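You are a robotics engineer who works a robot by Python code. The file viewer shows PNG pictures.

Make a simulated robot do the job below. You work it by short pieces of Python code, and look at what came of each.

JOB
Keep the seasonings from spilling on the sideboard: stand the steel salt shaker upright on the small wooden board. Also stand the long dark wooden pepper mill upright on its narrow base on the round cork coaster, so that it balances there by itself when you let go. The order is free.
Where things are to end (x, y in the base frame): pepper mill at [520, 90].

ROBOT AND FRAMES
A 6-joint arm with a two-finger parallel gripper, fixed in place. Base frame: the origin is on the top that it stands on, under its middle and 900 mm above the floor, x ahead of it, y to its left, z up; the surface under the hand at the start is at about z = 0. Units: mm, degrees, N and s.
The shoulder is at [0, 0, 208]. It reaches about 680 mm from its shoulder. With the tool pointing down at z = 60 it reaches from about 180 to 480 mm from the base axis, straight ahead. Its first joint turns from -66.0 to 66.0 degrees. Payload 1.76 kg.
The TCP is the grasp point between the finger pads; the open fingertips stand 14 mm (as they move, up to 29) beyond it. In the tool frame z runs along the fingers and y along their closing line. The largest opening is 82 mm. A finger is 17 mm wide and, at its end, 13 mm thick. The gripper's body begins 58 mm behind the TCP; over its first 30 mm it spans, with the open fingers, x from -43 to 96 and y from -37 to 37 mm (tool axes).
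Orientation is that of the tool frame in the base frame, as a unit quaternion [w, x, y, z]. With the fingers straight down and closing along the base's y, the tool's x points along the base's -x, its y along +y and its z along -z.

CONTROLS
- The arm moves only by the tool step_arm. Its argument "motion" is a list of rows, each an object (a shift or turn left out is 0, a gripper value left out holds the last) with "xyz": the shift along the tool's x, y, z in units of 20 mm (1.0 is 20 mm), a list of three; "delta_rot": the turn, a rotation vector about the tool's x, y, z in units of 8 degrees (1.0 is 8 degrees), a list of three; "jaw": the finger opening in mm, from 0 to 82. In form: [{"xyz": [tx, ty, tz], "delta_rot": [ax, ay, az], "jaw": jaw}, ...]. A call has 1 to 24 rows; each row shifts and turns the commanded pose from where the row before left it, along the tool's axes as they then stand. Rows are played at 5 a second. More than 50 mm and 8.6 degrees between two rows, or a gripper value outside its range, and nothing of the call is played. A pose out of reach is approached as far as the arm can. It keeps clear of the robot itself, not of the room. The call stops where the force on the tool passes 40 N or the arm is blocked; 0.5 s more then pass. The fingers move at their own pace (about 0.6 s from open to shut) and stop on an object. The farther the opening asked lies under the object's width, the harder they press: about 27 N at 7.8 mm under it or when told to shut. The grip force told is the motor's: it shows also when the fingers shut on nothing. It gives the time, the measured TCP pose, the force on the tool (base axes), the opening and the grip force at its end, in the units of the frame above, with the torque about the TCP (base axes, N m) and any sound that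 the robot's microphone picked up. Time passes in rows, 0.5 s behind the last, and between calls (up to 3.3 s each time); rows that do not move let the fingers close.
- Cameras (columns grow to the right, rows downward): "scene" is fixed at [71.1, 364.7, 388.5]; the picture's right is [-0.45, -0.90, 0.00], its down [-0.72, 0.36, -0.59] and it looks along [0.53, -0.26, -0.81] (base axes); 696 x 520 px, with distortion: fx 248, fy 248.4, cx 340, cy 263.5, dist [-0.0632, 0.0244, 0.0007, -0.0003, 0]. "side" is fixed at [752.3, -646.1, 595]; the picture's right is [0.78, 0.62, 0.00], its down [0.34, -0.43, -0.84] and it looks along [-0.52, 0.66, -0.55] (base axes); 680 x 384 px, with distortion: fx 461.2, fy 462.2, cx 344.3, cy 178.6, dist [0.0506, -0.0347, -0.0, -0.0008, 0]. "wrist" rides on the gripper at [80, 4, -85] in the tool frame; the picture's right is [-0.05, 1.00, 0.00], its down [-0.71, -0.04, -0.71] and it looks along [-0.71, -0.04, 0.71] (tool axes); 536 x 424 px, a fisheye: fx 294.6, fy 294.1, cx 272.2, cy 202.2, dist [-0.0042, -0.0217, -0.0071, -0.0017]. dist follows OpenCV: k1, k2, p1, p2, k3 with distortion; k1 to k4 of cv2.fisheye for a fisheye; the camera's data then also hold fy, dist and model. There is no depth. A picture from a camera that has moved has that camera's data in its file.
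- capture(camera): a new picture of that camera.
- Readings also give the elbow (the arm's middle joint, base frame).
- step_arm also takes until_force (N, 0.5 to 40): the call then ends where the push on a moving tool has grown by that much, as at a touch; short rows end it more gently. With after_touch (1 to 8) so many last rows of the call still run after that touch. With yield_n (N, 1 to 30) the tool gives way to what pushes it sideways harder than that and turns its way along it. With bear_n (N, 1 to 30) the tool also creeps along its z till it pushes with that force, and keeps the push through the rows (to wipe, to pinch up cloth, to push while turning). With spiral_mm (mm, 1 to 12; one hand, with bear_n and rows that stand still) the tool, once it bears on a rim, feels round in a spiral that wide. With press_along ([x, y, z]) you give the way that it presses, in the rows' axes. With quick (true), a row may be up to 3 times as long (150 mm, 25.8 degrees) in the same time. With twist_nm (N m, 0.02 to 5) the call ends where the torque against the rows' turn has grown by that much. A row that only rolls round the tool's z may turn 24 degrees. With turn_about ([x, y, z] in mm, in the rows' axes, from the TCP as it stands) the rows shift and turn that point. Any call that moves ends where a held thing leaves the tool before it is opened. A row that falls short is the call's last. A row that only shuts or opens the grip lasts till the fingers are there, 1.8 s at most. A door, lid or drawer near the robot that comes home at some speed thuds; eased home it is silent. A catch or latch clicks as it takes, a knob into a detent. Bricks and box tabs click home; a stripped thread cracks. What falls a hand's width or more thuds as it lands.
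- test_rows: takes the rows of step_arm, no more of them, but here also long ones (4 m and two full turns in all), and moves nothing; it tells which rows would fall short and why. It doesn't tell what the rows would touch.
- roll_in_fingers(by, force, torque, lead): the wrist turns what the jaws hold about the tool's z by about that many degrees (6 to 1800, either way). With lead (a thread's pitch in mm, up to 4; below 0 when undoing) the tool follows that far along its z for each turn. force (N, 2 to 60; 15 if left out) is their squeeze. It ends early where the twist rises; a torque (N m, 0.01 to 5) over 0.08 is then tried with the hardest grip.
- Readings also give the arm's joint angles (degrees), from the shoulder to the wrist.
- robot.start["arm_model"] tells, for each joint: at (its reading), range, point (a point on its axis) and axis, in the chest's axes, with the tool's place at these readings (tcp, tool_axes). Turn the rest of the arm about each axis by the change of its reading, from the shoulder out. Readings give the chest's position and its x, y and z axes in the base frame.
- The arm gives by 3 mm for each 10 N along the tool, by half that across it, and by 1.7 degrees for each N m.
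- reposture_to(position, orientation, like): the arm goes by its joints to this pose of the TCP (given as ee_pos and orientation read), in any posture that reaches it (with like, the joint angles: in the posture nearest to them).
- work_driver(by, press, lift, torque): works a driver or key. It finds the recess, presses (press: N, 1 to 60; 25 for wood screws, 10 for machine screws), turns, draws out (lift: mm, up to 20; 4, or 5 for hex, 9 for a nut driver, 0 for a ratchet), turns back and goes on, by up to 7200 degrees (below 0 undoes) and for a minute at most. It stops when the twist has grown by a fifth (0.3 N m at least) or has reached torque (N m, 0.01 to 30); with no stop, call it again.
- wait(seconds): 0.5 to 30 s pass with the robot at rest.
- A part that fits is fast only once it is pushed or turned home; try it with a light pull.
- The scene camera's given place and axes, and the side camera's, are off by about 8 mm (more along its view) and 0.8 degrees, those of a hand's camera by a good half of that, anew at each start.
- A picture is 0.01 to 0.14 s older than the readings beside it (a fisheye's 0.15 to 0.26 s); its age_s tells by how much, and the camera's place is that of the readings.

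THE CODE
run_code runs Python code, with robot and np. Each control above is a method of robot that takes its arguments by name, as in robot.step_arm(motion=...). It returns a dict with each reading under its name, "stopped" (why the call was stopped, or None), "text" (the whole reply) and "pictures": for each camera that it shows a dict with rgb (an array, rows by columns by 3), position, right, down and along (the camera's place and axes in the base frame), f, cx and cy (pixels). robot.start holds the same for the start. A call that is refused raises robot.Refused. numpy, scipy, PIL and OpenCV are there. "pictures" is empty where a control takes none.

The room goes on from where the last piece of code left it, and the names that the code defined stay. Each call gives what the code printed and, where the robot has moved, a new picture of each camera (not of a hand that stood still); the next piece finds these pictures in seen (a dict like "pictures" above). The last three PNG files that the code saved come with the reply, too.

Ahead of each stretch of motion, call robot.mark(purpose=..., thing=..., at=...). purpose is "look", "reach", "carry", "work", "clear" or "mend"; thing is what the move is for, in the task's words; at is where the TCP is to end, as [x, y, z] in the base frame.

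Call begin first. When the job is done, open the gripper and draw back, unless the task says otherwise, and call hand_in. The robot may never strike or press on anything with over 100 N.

Request:
begin()

```text
The code runs in /workdir/runs/start0.
time: 0.0
ee_pos: [202.5, 222.1, 274.2]
orientation: [0.0, 0.0, 1.0, 0.0]
wrist_force: [1.0, 0.5, -0.3]
wrist_torque: [0.0, -0.02, 0.0]
grip_width: 81.5
grasp_force: 0.1
joint angles: [-47.7, 6.8, 0.0, 80.9, 0.5, 92.3, 47.2]
elbow: [34.3, 35.6, 433.1]
chest position: [0.3, 0.5, 207.6]
chest axes: [[1.0, -0.0002, 0.0], [0.0002, 1.0, 0.0], [0.0, 0.0, 1.0]]
at 0 s; pictures: scene, wrist, side
```

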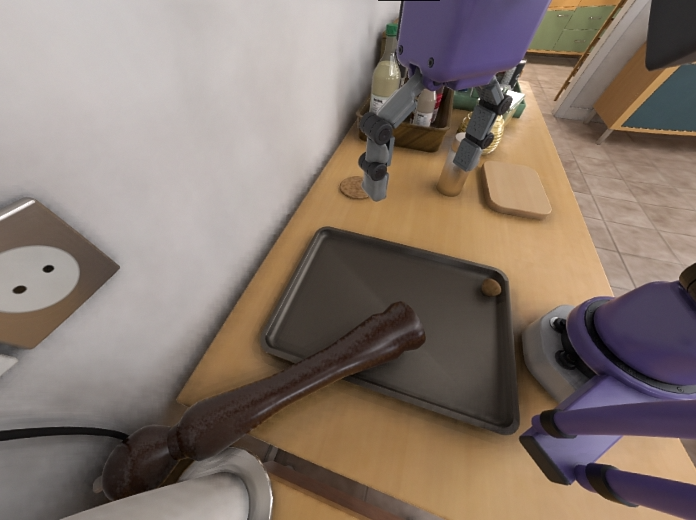

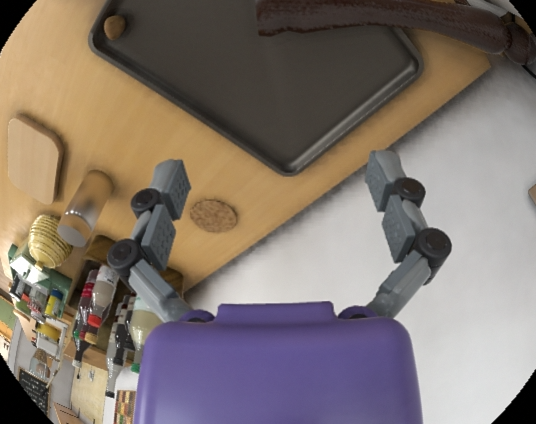

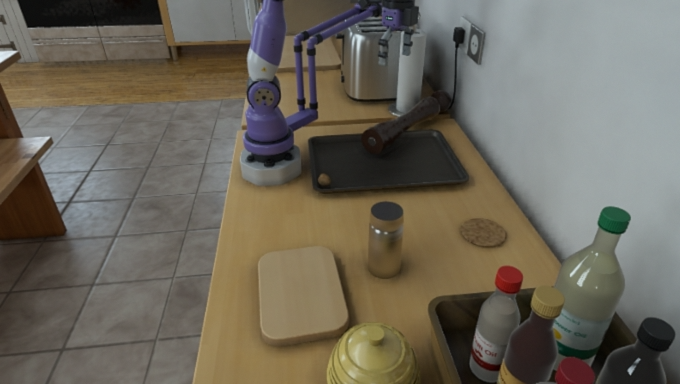

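```python
import numpy as np, cv2
from PIL import Image
S=robot.start
for k,v in S.items():
    if k!='pictures': print(k, v)
for c,p in S['pictures'].items():
    print(c,{k:(v if k!='rgb' else v.shape) for k,v in p.items()})
    Image.fromarray(p['rgb']).resize((p['rgb'].shape[1]*2,p['rgb'].shape[0]*2),Image.LANCZOS).save(f'{c}0.png')
```

```text
stopped None
text time: 0.0
ee_pos: [202.5, 222.1, 274.2]
orientation: [0.0, 0.0, 1.0, 0.0]
wrist_force: [1.0, 0.5, -0.3]
wrist_torque: [0.0, -0.02, 0.0]
grip_width: 81.5
grasp_force: 0.1
joint angles: [-47.7, 6.8, 0.0, 80.9, 0.5, 92.3, 47.2]
elbow: [34.3, 35.6, 433.1]
chest position: [0.3, 0.5, 207.6]
chest axes: [[1.0, -0.0002, 0.0], [0.0002, 1.0, 0.0], [0.0, 0.0, 1.0]]
time 0.0
ee_pos [202.5, 222.1, 274.2]
orientation [0.0, 0.0, 1.0, 0.0]
wrist_force [1.0, 0.5, -0.3]
wrist_torque [0.0, -0.02, 0.0]
grip_width 81.5
grasp_force 0.1
joint angles [-47.7, 6.8, 0.0, 80.9, 0.5, 92.3, 47.2]
elbow [34.3, 35.6, 433.1]
chest position [0.3, 0.5, 207.6]
chest axes [[1.0, -0.0002, 0.0], [0.0002, 1.0, 0.0], [0.0, 0.0, 1.0]]
arm_model {'at': [-47.74, 6.8, 0.0, 80.89, 0.53, 92.31, 47.23], 'range': [[-64.0, 64.0], [-84.0, 118.0], [0.0, 0.0], [2.0, 147.0], [-84.0, 84.0], [-115.0, 115.0], [-172.0, 172.0]], 'point': [[0.0, 0.0, -108.0], [0.0, 0.0, 0.0], [5.5, 6.1, 68.6], [34.9, 38.4, 225.9], [167.2, 184.1, 258.6], [202.3, 221.9, 260.7], [202.2, 221.9, 199.7]], 'axis': [[0.0, 0.0, -1.0], [-0.7402, 0.6724, 0.0], [0.0, 0.0, 0.0], [-0.7402, 0.6724, 0.0], [0.0272, 0.0299, -0.9992], [-0.7339, 0.6793, 0.0004], [-0.0003, 0.0002, -1.0]], 'slides': [False, False, False, False, False, False, False], 'tcp': [202.2, 222.0, 66.3], 'tool_axes': [[-1.0, 0.0002, 0.0003], [0.0002, 1.0, 0.0002], [-0.0003, 0.0002, -1.0]]}
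scene {'position': array([ 71.1, 364.7, 388.5]), 'right': array([-0.4453, -0.8954,  0.    ]), 'down': array([-0.7242,  0.3601, -0.588 ]), 'along': array([ 0.5265, -0.2618, -0.8088]), 'f': 248.0, 'cx': 340.0, 'cy': 263.5, 'fy': 248.4, 'dist': array([-0.0632,  0.0244,  0.0007, -0.0003,  0.    ]), 'model': 'radial', 'age_s': 0.077, 'rgb': (520, 696, 3)}
wrist {'position': array([122.3, 226.8, 359.1]), 'right': array([5.200e-02, 9.987e-01, 1.000e-04]), 'down': array([ 0.7065, -0.0368,  0.7068]), 'along': array([ 0.7059, -0.0367, -0.7074]), 'f': 294.6, 'cx': 272.2, 'cy': 202.2, 'fy': 294.1, 'dist': array([-0.0042, -0.0217, -0.0071, -0.0017]), 'model': 'fisheye', 'age_s': 0.177, 'rgb': (424, 536, 3)}
side {'position': array([ 752.3, -646.1,  595. ]), 'right': array([0.7834, 0.6215, 0.    ]), 'down': array([ 0.3393, -0.4276, -0.8379]), 'along': array([-0.5208,  0.6564, -0.5459]), 'f': 461.2, 'cx': 344.3, 'cy': 178.6, 'fy': 462.2, 'dist': array([ 0.0506, -0.0347, -0.    , -0.0008,  0.    ]), 'model': 'radial', 'age_s': 0.071, 'rgb': (384, 680, 3)}
at 0 s; pictures: scene0.png, wrist0.png, side0.png
```

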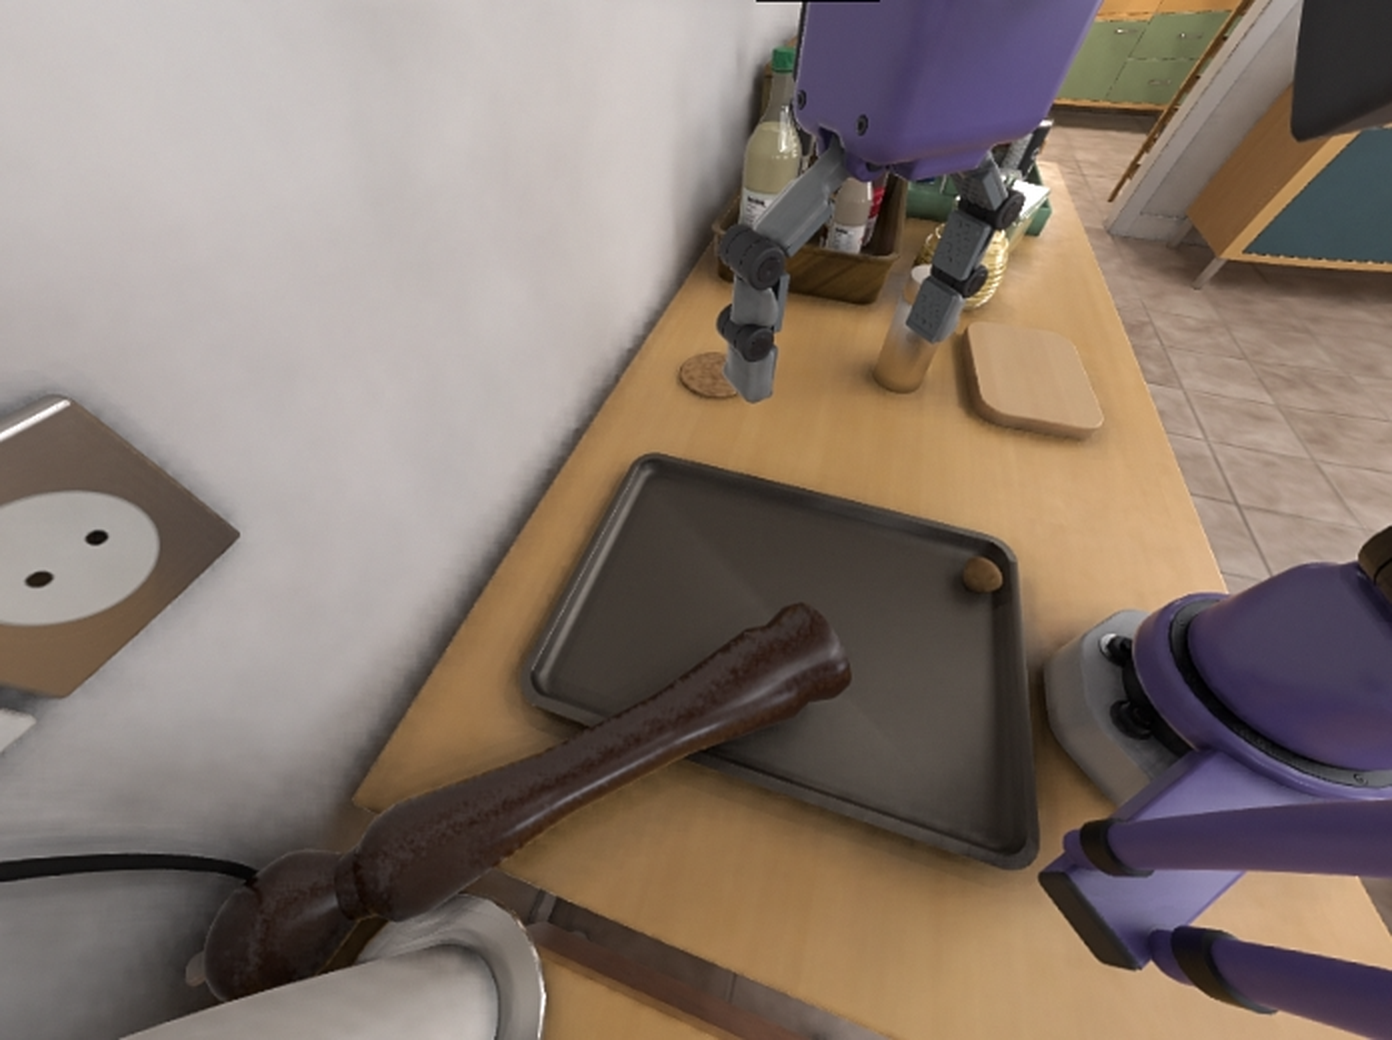

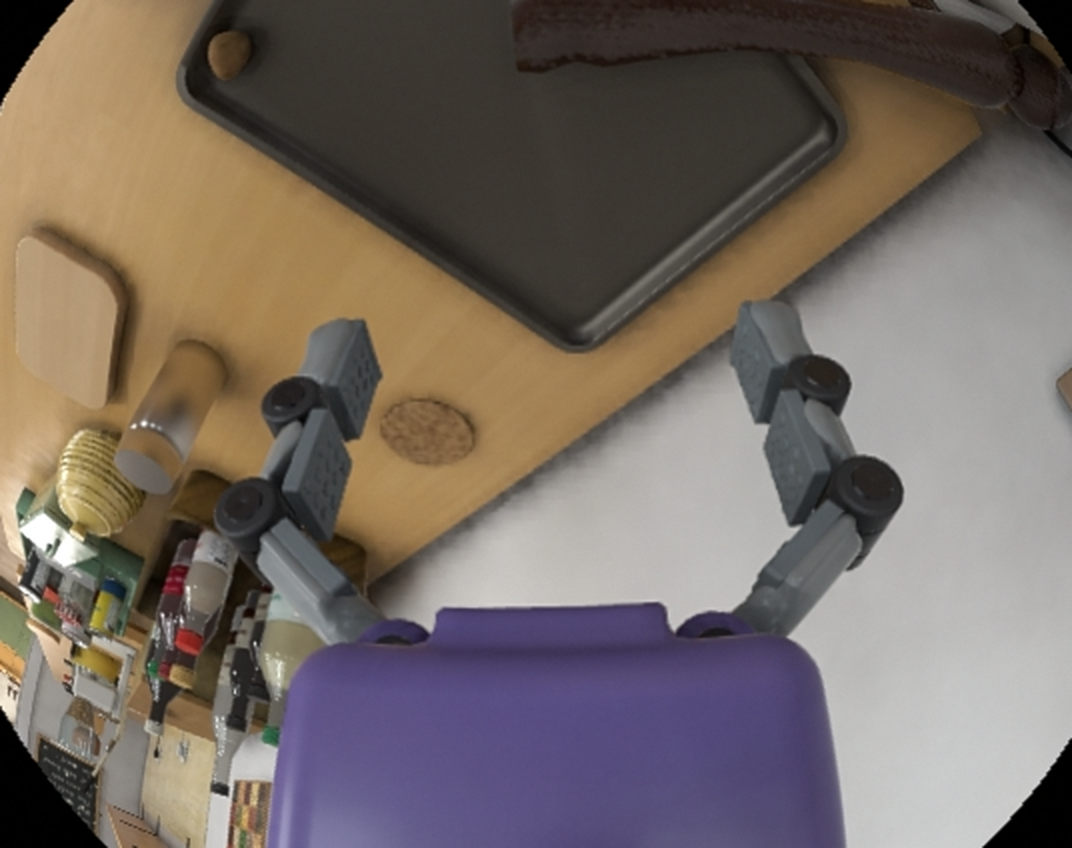

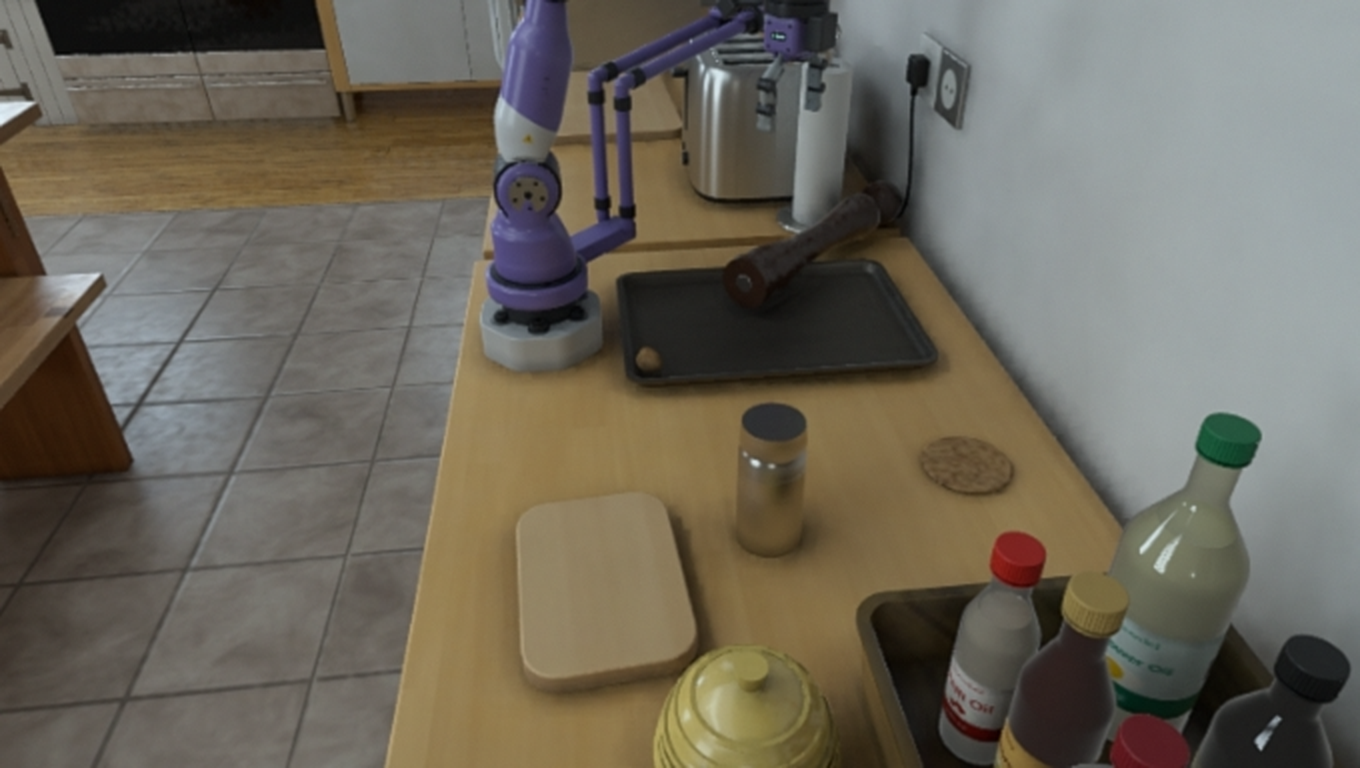

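```python
from scipy.spatial.transform import Rotation as Rot
from scipy.optimize import least_squares
def KD(p):
    return np.array([[p['f'],0,p['cx']],[0,p['fy'],p['cy']],[0,0,1.]]), np.array(p['dist'],float)
def Rc(p):
    M=np.array([p['right'],p['down'],p['along']],float)
    u,s,vt=np.linalg.svd(M); return u@vt
def proj(p,X):
    X=np.atleast_2d(np.array(X,float)); K,D=KD(p)
    Xc=(X-p['position'])@Rc(p).T
    if p['model']=='fisheye':
        r=np.hypot(Xc[:,0],Xc[:,1]); th=np.arctan2(r,Xc[:,2])
        td=th*(1+D[0]*th**2+D[1]*th**4+D[2]*th**6+D[3]*th**8)
        s=td/np.maximum(r,1e-9)
        return np.stack([K[0,0]*Xc[:,0]*s+K[0,2],K[1,1]*Xc[:,1]*s+K[1,2]],1)
    uv,_=cv2.projectPoints(Xc.reshape(-1,1,3),np.zeros(3),np.zeros(3),K,D)
    return uv.reshape(-1,2)
def ray(p,uv):
    K,D=KD(p); uv=np.array(uv,float).reshape(-1,1,2)
    if p['model']=='fisheye':
        n=cv2.fisheye.undistortPoints(uv,K,D).reshape(-1,2)
    else:
        n=cv2.undistortPointsIter(uv,K,D,None,None,(3,100,1e-9)).reshape(-1,2)
    d=np.c_[n,np.ones(len(n))]@Rc(p)
    d/=np.linalg.norm(d,axis=1,keepdims=True)
    return d[0] if len(d)==1 else d
def onz(p,uv,z=0):
    d=np.atleast_2d(ray(p,uv)); t=(z-p['position'][2])/d[:,2]
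    r=p['position']+d*t[:,None]
    return r[0] if len(r)==1 else r
def tri(obs):
    A=np.zeros((3,3));b=np.zeros(3)
    for p,uv in obs:
        d=ray(p,uv);M=np.eye(3)-np.outer(d,d);A+=M;b+=M@p['position']
    X=np.linalg.solve(A,b)
    return X,[np.round(proj(p,X)[0]-uv,1) for p,uv in obs]
def crop(p,x0,y0,x1,y1,s,name,gain=1.0,gamma=1.0,pts=None,grid=10):
    im=p['rgb'][y0:y1,x0:x1].astype(float)/255
    im=np.clip(gain*im**gamma,0,1)
    im=cv2.resize((im*255).astype(np.uint8),None,fx=s,fy=s,interpolation=cv2.INTER_CUBIC)
    im=np.ascontiguousarray(im)
    if grid:
        for x in range((x0//grid+1)*grid,x1,grid):
            X=int((x-x0+.5)*s); cv2.line(im,(X,0),(X,6),(255,255,0),1); 
            if x%(2*grid)==0: cv2.putText(im,str(x),(X-12,18),0,0.4,(255,255,0),1)
        for y in range((y0//grid+1)*grid,y1,grid):
            Y=int((y-y0+.5)*s); cv2.line(im,(0,Y),(6,Y),(255,255,0),1); 
            if y%(2*grid)==0: cv2.putText(im,str(y),(8,Y+4),0,0.4,(255,255,0),1)
    if pts is not None:
        for u,v in pts:
            if np.isfinite(u) and abs(u)<5000 and abs(v)<5000: cv2.circle(im,(int((u-x0+.5)*s),int((v-y0+.5)*s)),1,(0,255,0),-1)
    if name: Image.fromarray(im).save(name)
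    return im
P0=S['pictures']; sc,wr,sd=P0['scene'],P0['wrist'],P0['side']
crop(sc,80,280,440,520,4,'a.png',gamma=0.7)
crop(sd,340,70,480,180,9,'b.png',gamma=0.6)
crop(wr,240,0,536,100,5,'c.png',gamma=0.6)
np.set_printoptions(precision=1,suppress=True)
print('coaster',onz(sc,(355,187.5),4),onz(sd,(483.3,232),4),onz(wr,(213.5,215.5),4))
print('nut',tri([(sc,(490.5,287)),(sd,(324,180)),(wr,(114.5,27))]))
```

```text
coaster [513.6 103.    4. ] [525.4  84.3   4. ] [505.2 100.4   4. ]
nut (array([153.8,  26.1,   7.6]), [array([-3.6, -0.2]), array([-1.6, -0.7]), array([-1.5,  0.3])])
at 0 s; pictures: a.png, b.png, c.png
```

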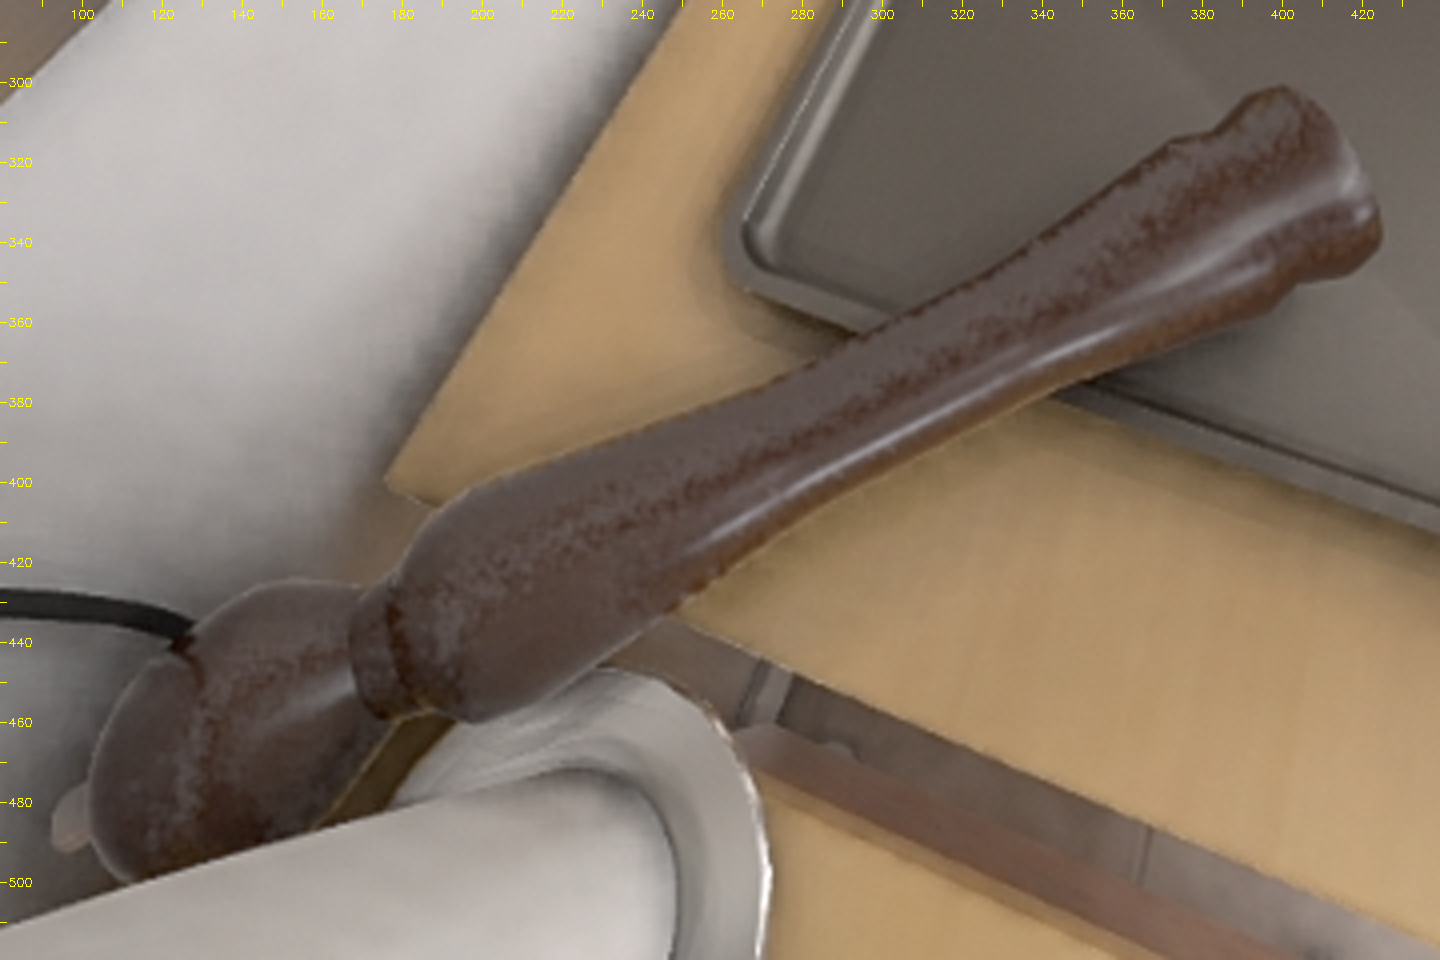

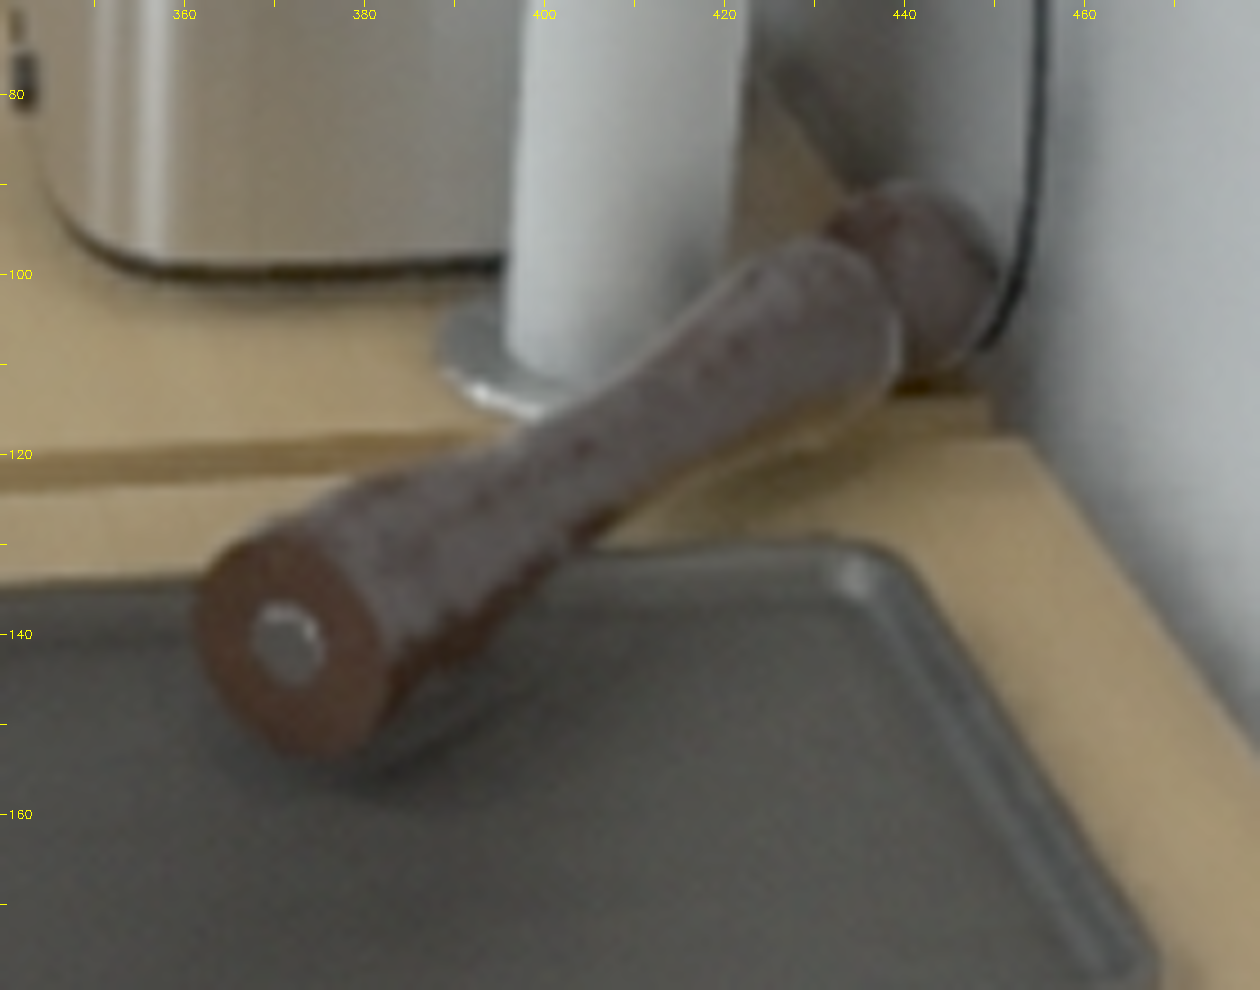

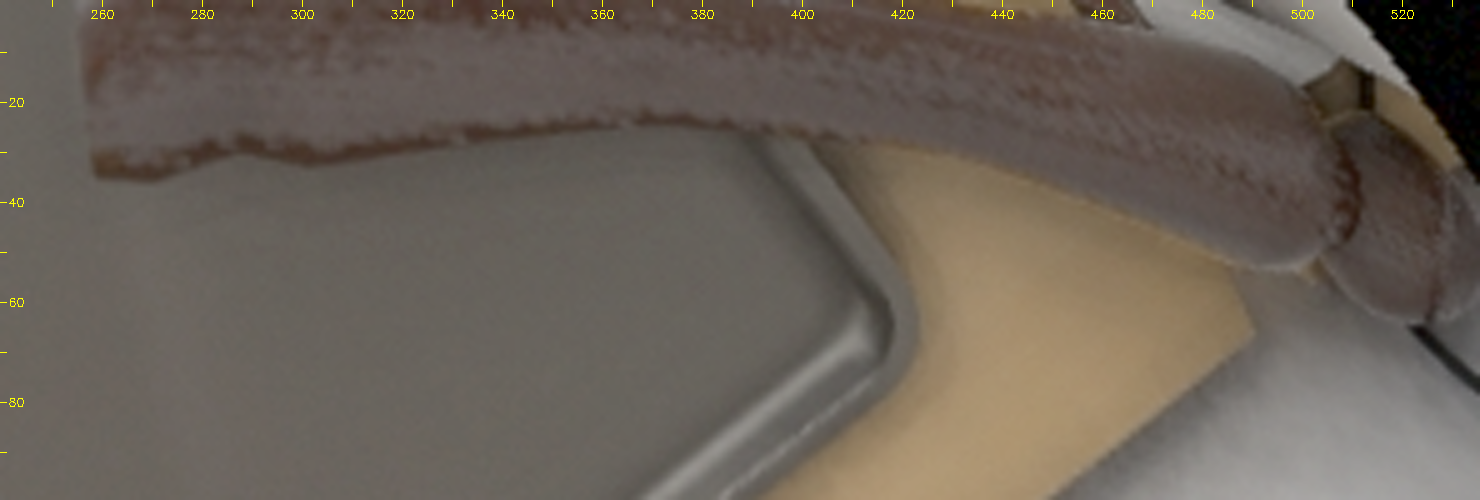

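```python
print('base',onz(sd,(371.5,141),30),onz(sc,(408,322),30))
print('head',tri([(sc,(137,463)),(sd,(440.5,100)),(wr,(519,43))]))
print('knob',onz(sc,(97,484),30))
print('table corner',tri([(sc,(175.5,400)),(sd,(452.5,118.5)),(wr,(490,66))]))
crop(sc,320,110,570,260,6,'a.png',gamma=0.9)
crop(sd,240,180,540,360,5,'b.png',gamma=0.8)
crop(wr,0,100,260,280,6,'c.png',gamma=0.8)
```

```text
base [158.4 214.7  30. ] [158.7 204.5  30. ]
head (array([155.2, 592.2,  13.4]), [array([3.4, 0.9]), array([ 0.7, -0.1]), array([1. , 0.9])])
knob [154.7 623.6  30. ]
table corner (array([218. , 560.4, -18.2]), [array([2. , 1.1]), array([ 0.9, -0.4]), array([0.1, 0.2])])
at 0 s; pictures: a.png, b.png, c.png
```

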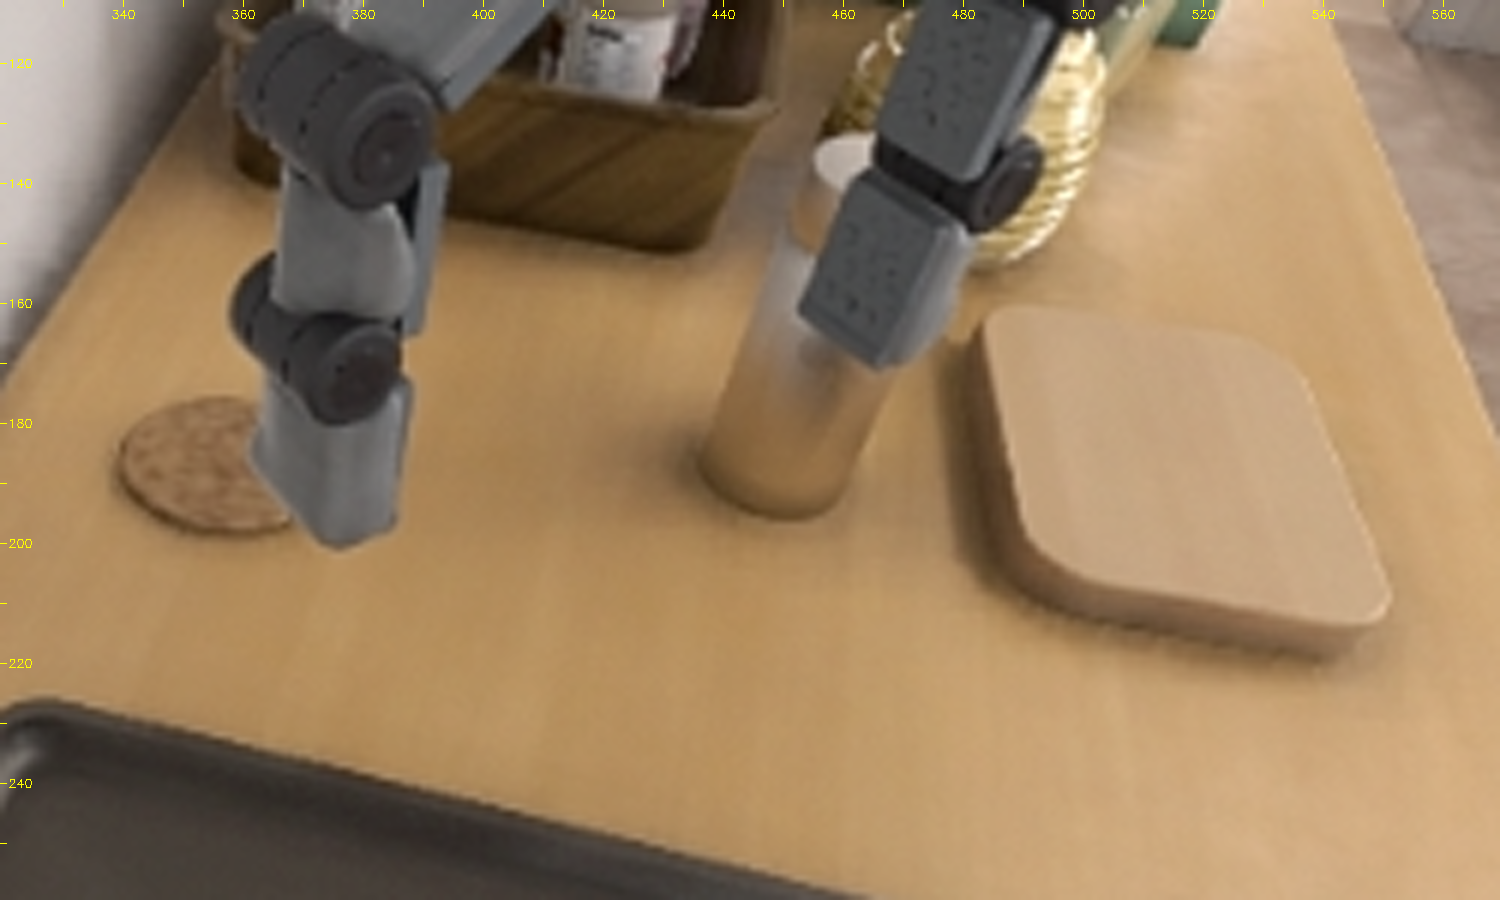

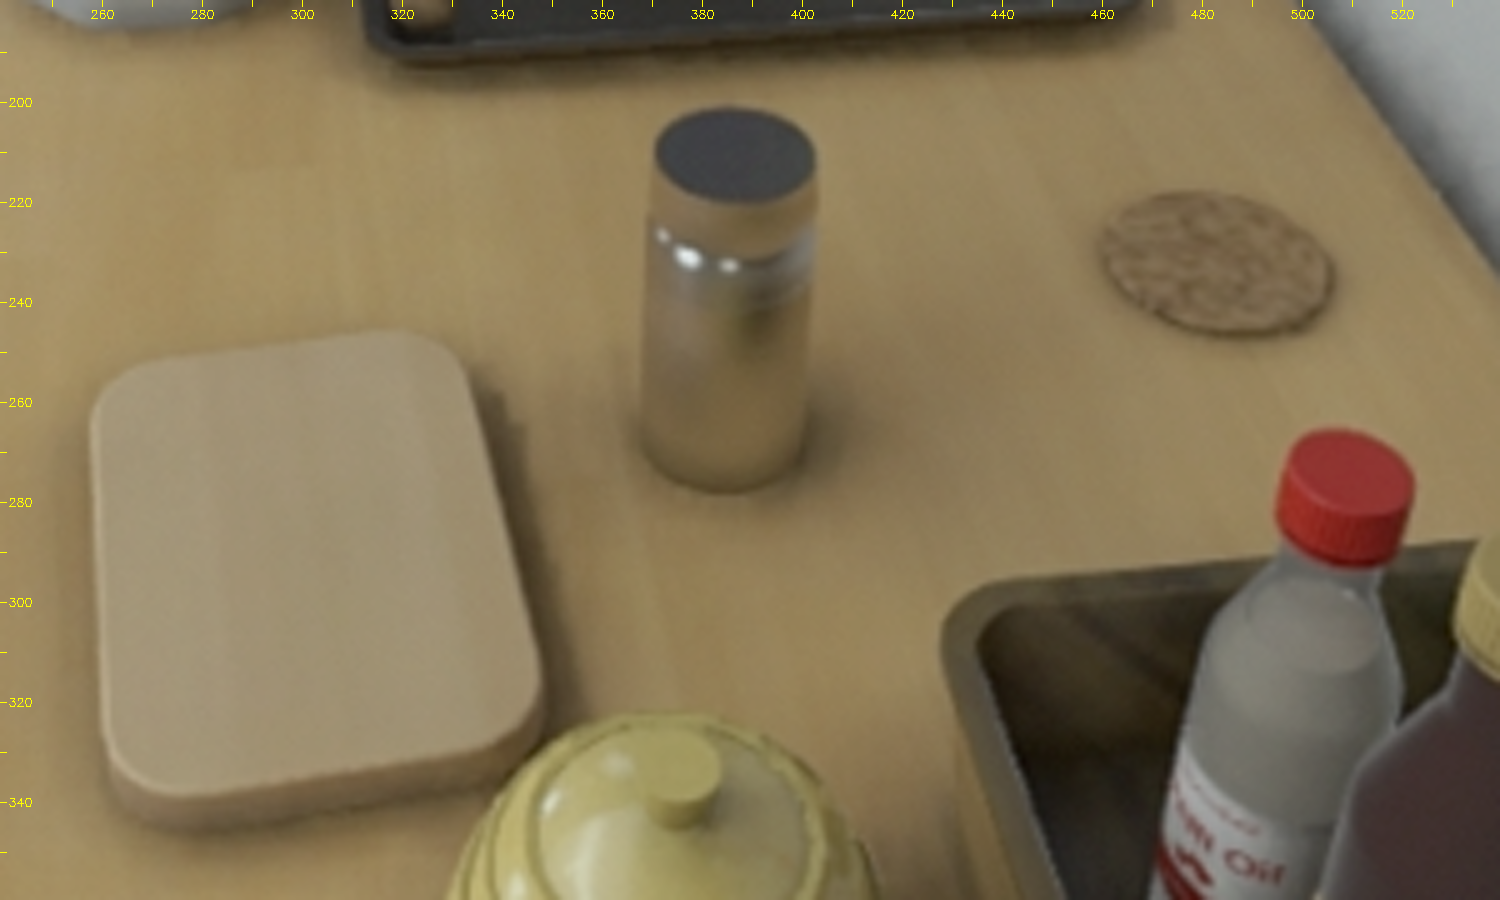

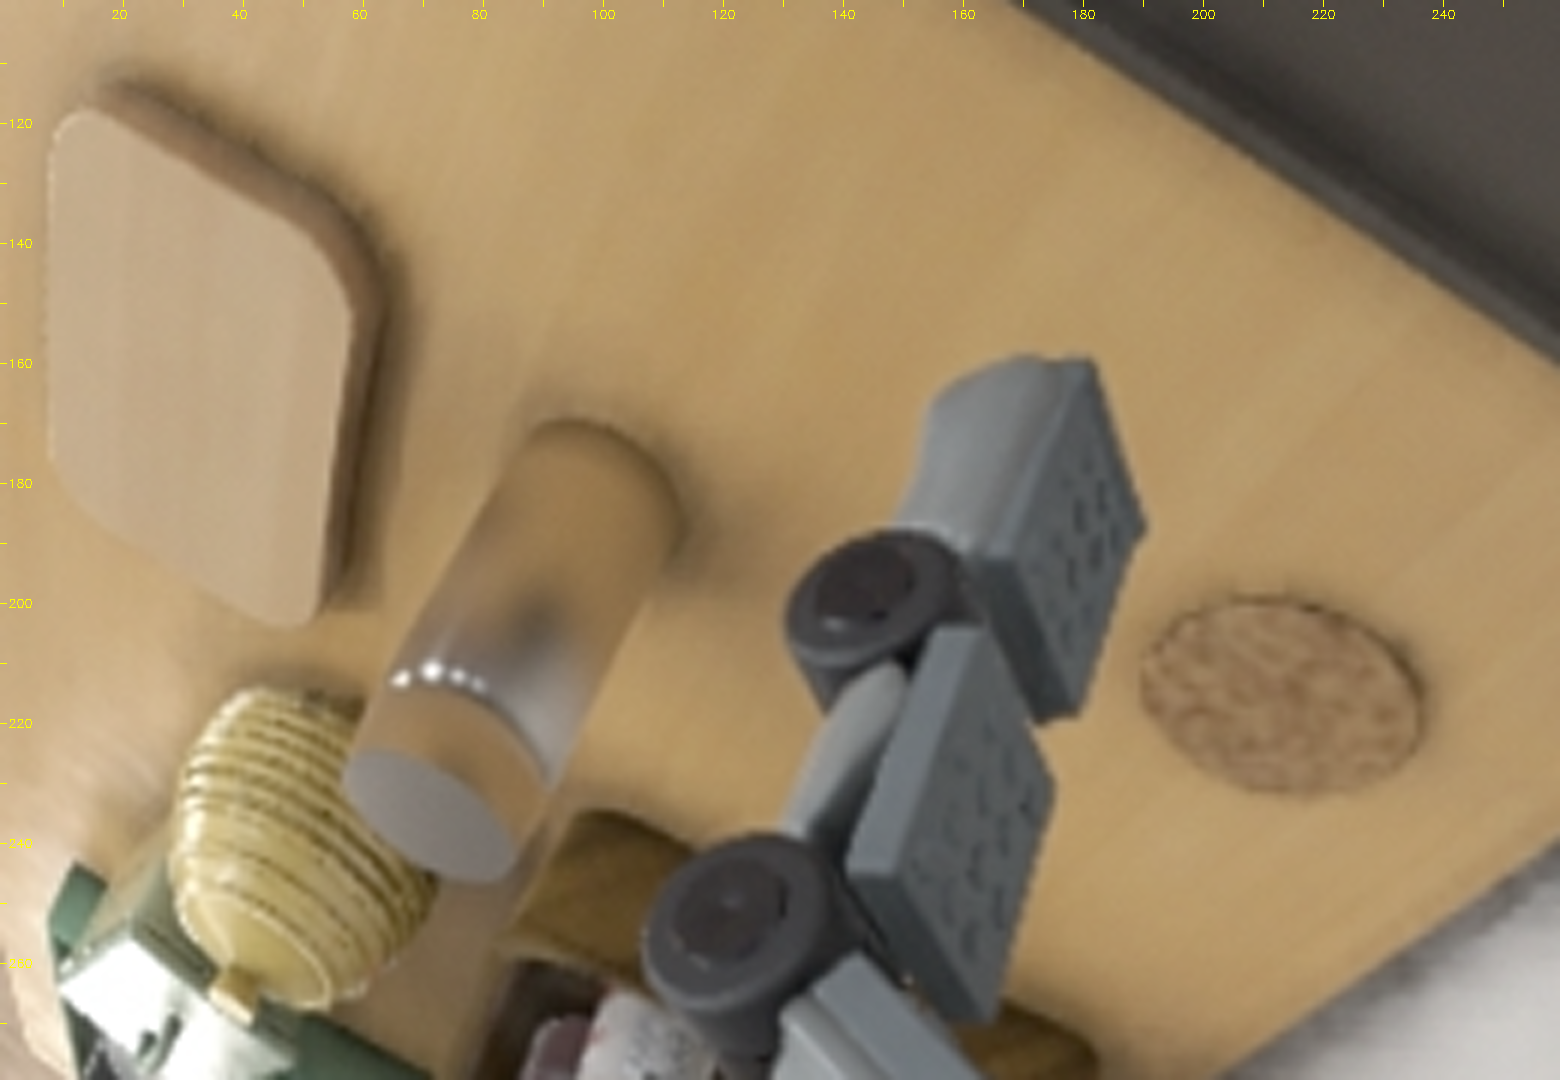

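```python
crop(sd,230,0,490,200,6,'a.png',gamma=0.7)
crop(sc,330,0,560,210,6,'b.png',gamma=0.8)
crop(wr,60,0,480,340,3.5,'c.png',gamma=0.8)
```

```text
at 0 s; pictures: a.png, b.png, c.png
```

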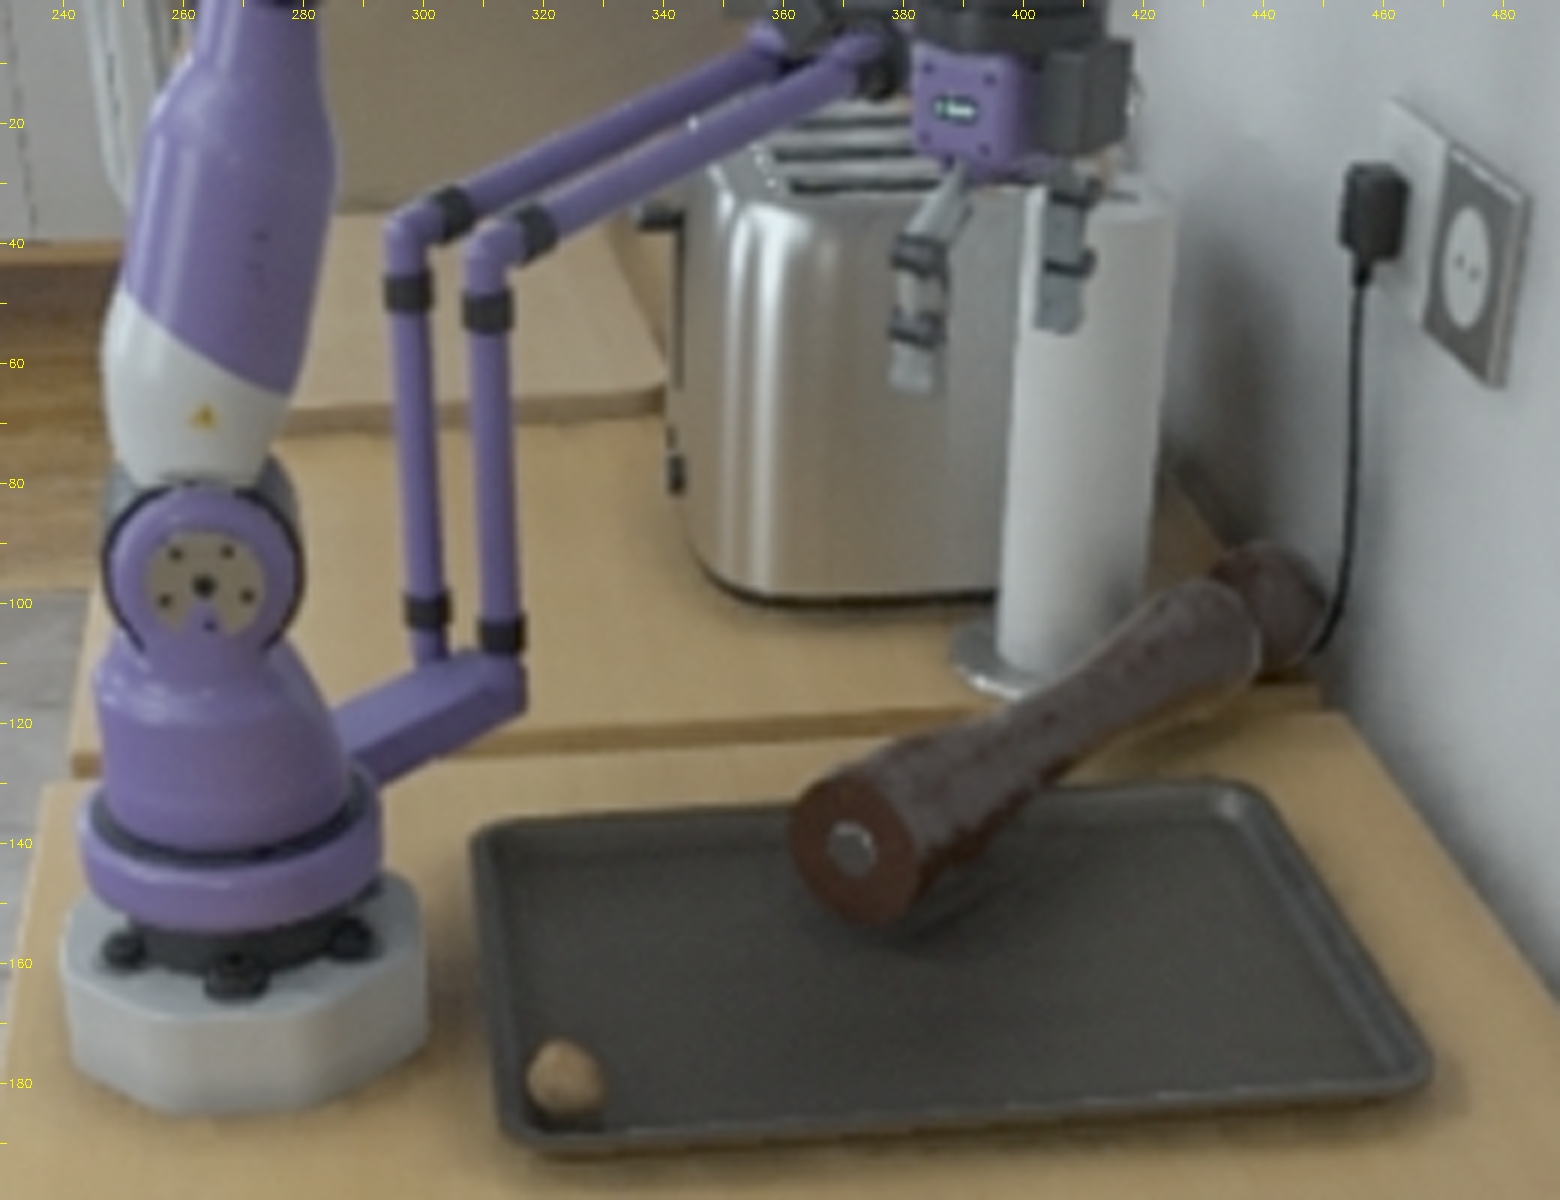

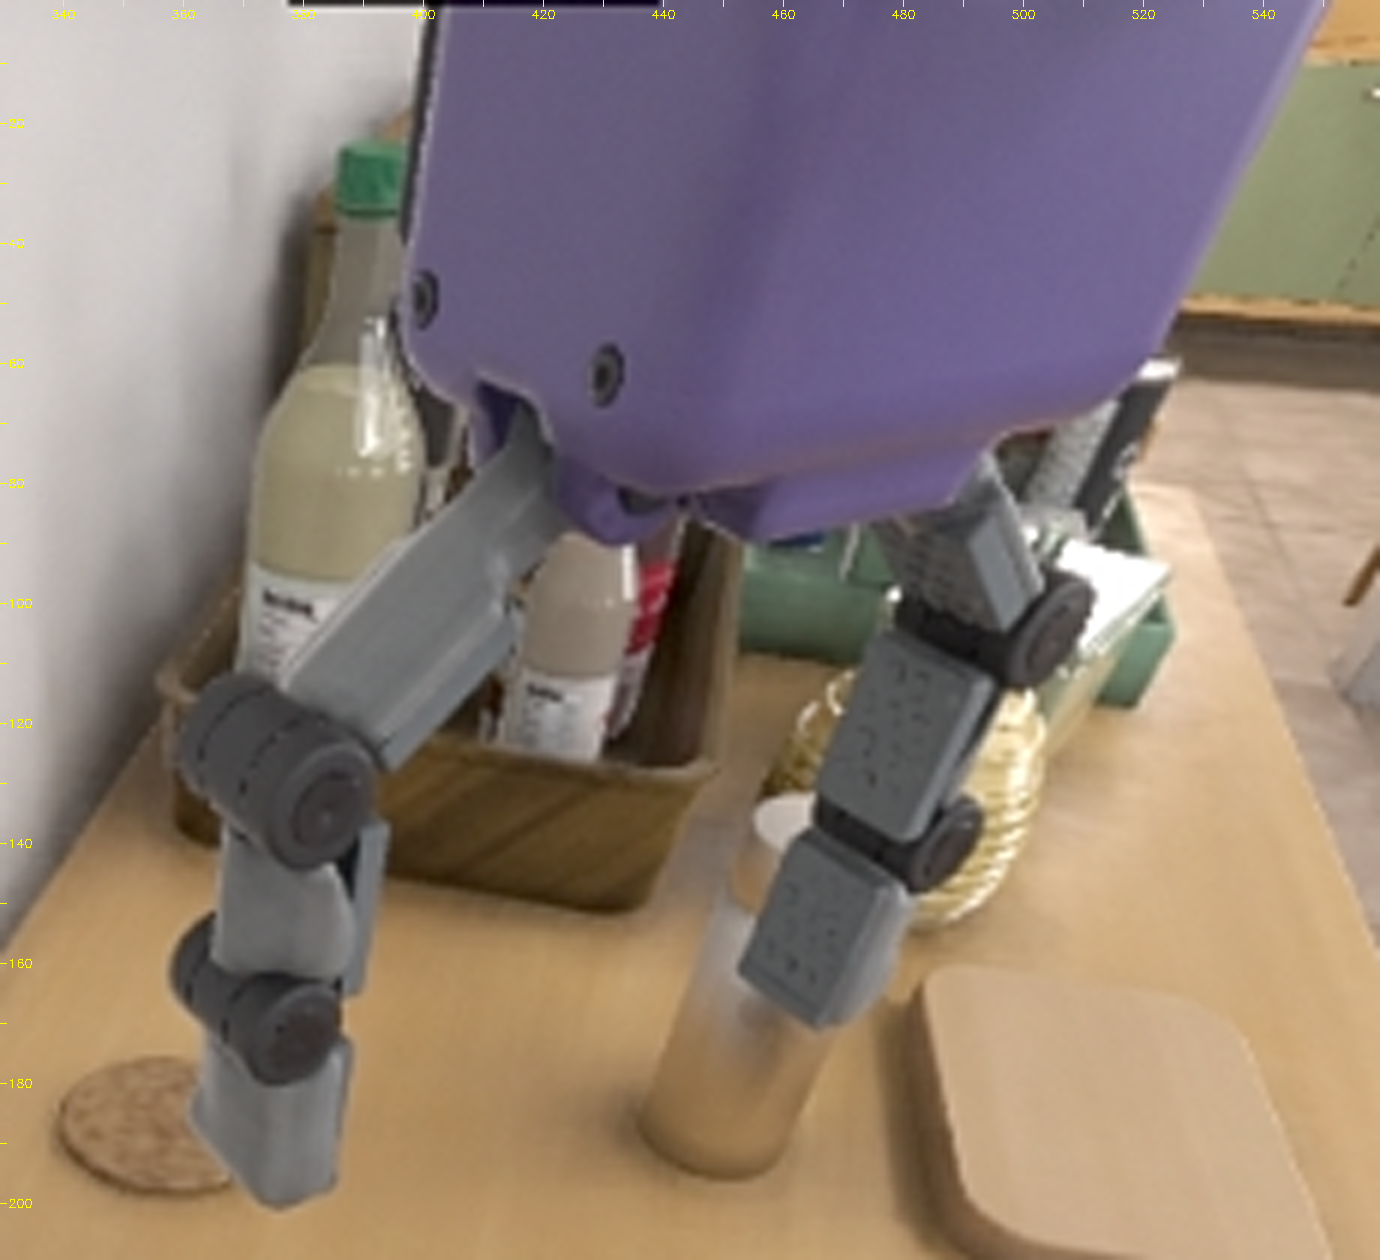

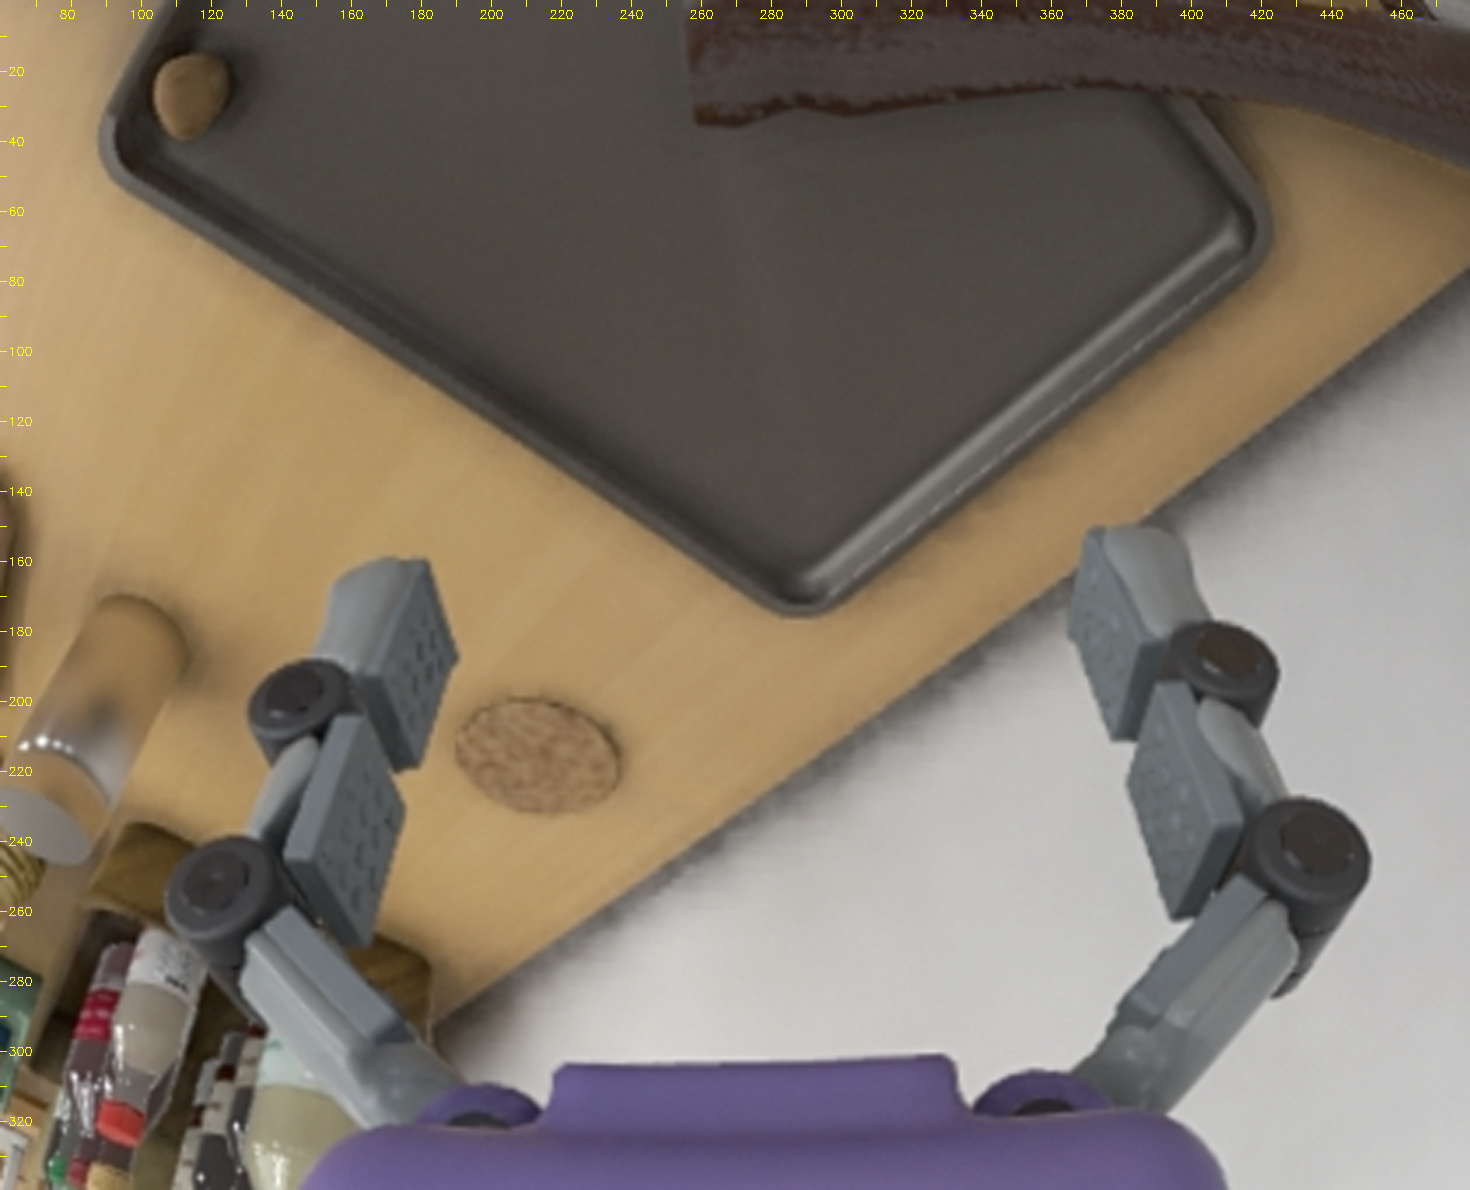

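```python
def q2R(q): return Rot.from_quat([q[1],q[2],q[3],q[0]]).as_matrix()
def R2q(R):
    q=Rot.from_matrix(R).as_quat(); return [q[3],q[0],q[1],q[2]]
sc['tp']=sd['tp']=wr['tp']=np.array(S['ee_pos']); sc['tR']=sd['tR']=wr['tR']=q2R(S['orientation'])
def corr(p,c):
    # c: 3 shifts (camera axes, mm), 3 turns (camera axes, deg)
    R=Rc(p); q=dict(p)
    q['position']=p['position']+np.array(c[:3])@R
    R2=Rot.from_rotvec(np.radians(c[3:6])).as_matrix()@R
    q['right'],q['down'],q['along']=R2
    return q
# look at edges
def edgepts(p,a,b,n=12,w=5,chan=None):
    a=np.array(a,float);b=np.array(b,float);d=(b-a)/np.linalg.norm(b-a);nn=np.array([-d[1],d[0]])
    im=p['rgb'].astype(np.float32)
    g=im[...,0]-im[...,2] if chan=='rb' else im.mean(2)
    out=[]
    for t in np.linspace(0,1,n):
        c=a+(b-a)*t; s=np.arange(-w,w+.01,.25)
        pr=0
        for k in (-1.5,-.5,.5,1.5):
            q=c+k*d+s[:,None]*nn
            pr=pr+cv2.remap(g,q[None,:,0].astype(np.float32),q[None,:,1].astype(np.float32),cv2.INTER_CUBIC)[0]
        gr=np.abs(np.convolve(np.gradient(pr),np.ones(5)/5,'same')); i=np.argmax(gr[2:-2])+2
        out.append(c+s[i]*nn)
    return np.array(out)
E={}
E['back']=[(sc,edgepts(sc,(182,392),(345,136),chan='rb')),(sd,edgepts(sd,(456,122),(556,256),chan='rb')),(wr,np.r_[edgepts(wr,(200,283),(358,169),w=7,chan='rb'),edgepts(wr,(400,136),(484,72),n=6,w=7,chan='rb')])]
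E['front']=[(sc,edgepts(sc,(545,116),(610,285),chan='rb')),(sd,edgepts(sd,(236,136),(194,378),chan='rb'))]
E['left']=[(sc,edgepts(sc,(256,435),(438,516),chan='rb'))]
for nm,p in (('a',sc),('b',sd),('c',wr)):
    pts=np.vstack([q for k in E for pp,q in E[k] if pp is p])
    crop(p,0,0,p['rgb'].shape[1],p['rgb'].shape[0],2,nm+'.png',pts=pts,grid=0)
for k in E:
    for p,q in E[k]:
        X=onz(p,q,0); print(k,X[0],X[-1])
```

```text
back [222.5 545.7   0. ] [764.1   2.3   0. ]
back [252.  505.7   0. ] [657.8 105.6   0. ]
back [752.7   9.1   0. ] [224.9 533.3   0. ]
front [ 587.5 -721.2    0. ] [  51.4 -196.5    0. ]
front [-179.9   52.4    0. ] [ 336.7 -466.3    0. ]
left [122.6 463.2   0. ] [-43.8 297.1   0. ]
at 0 s; pictures: a.png, b.png, c.png
```

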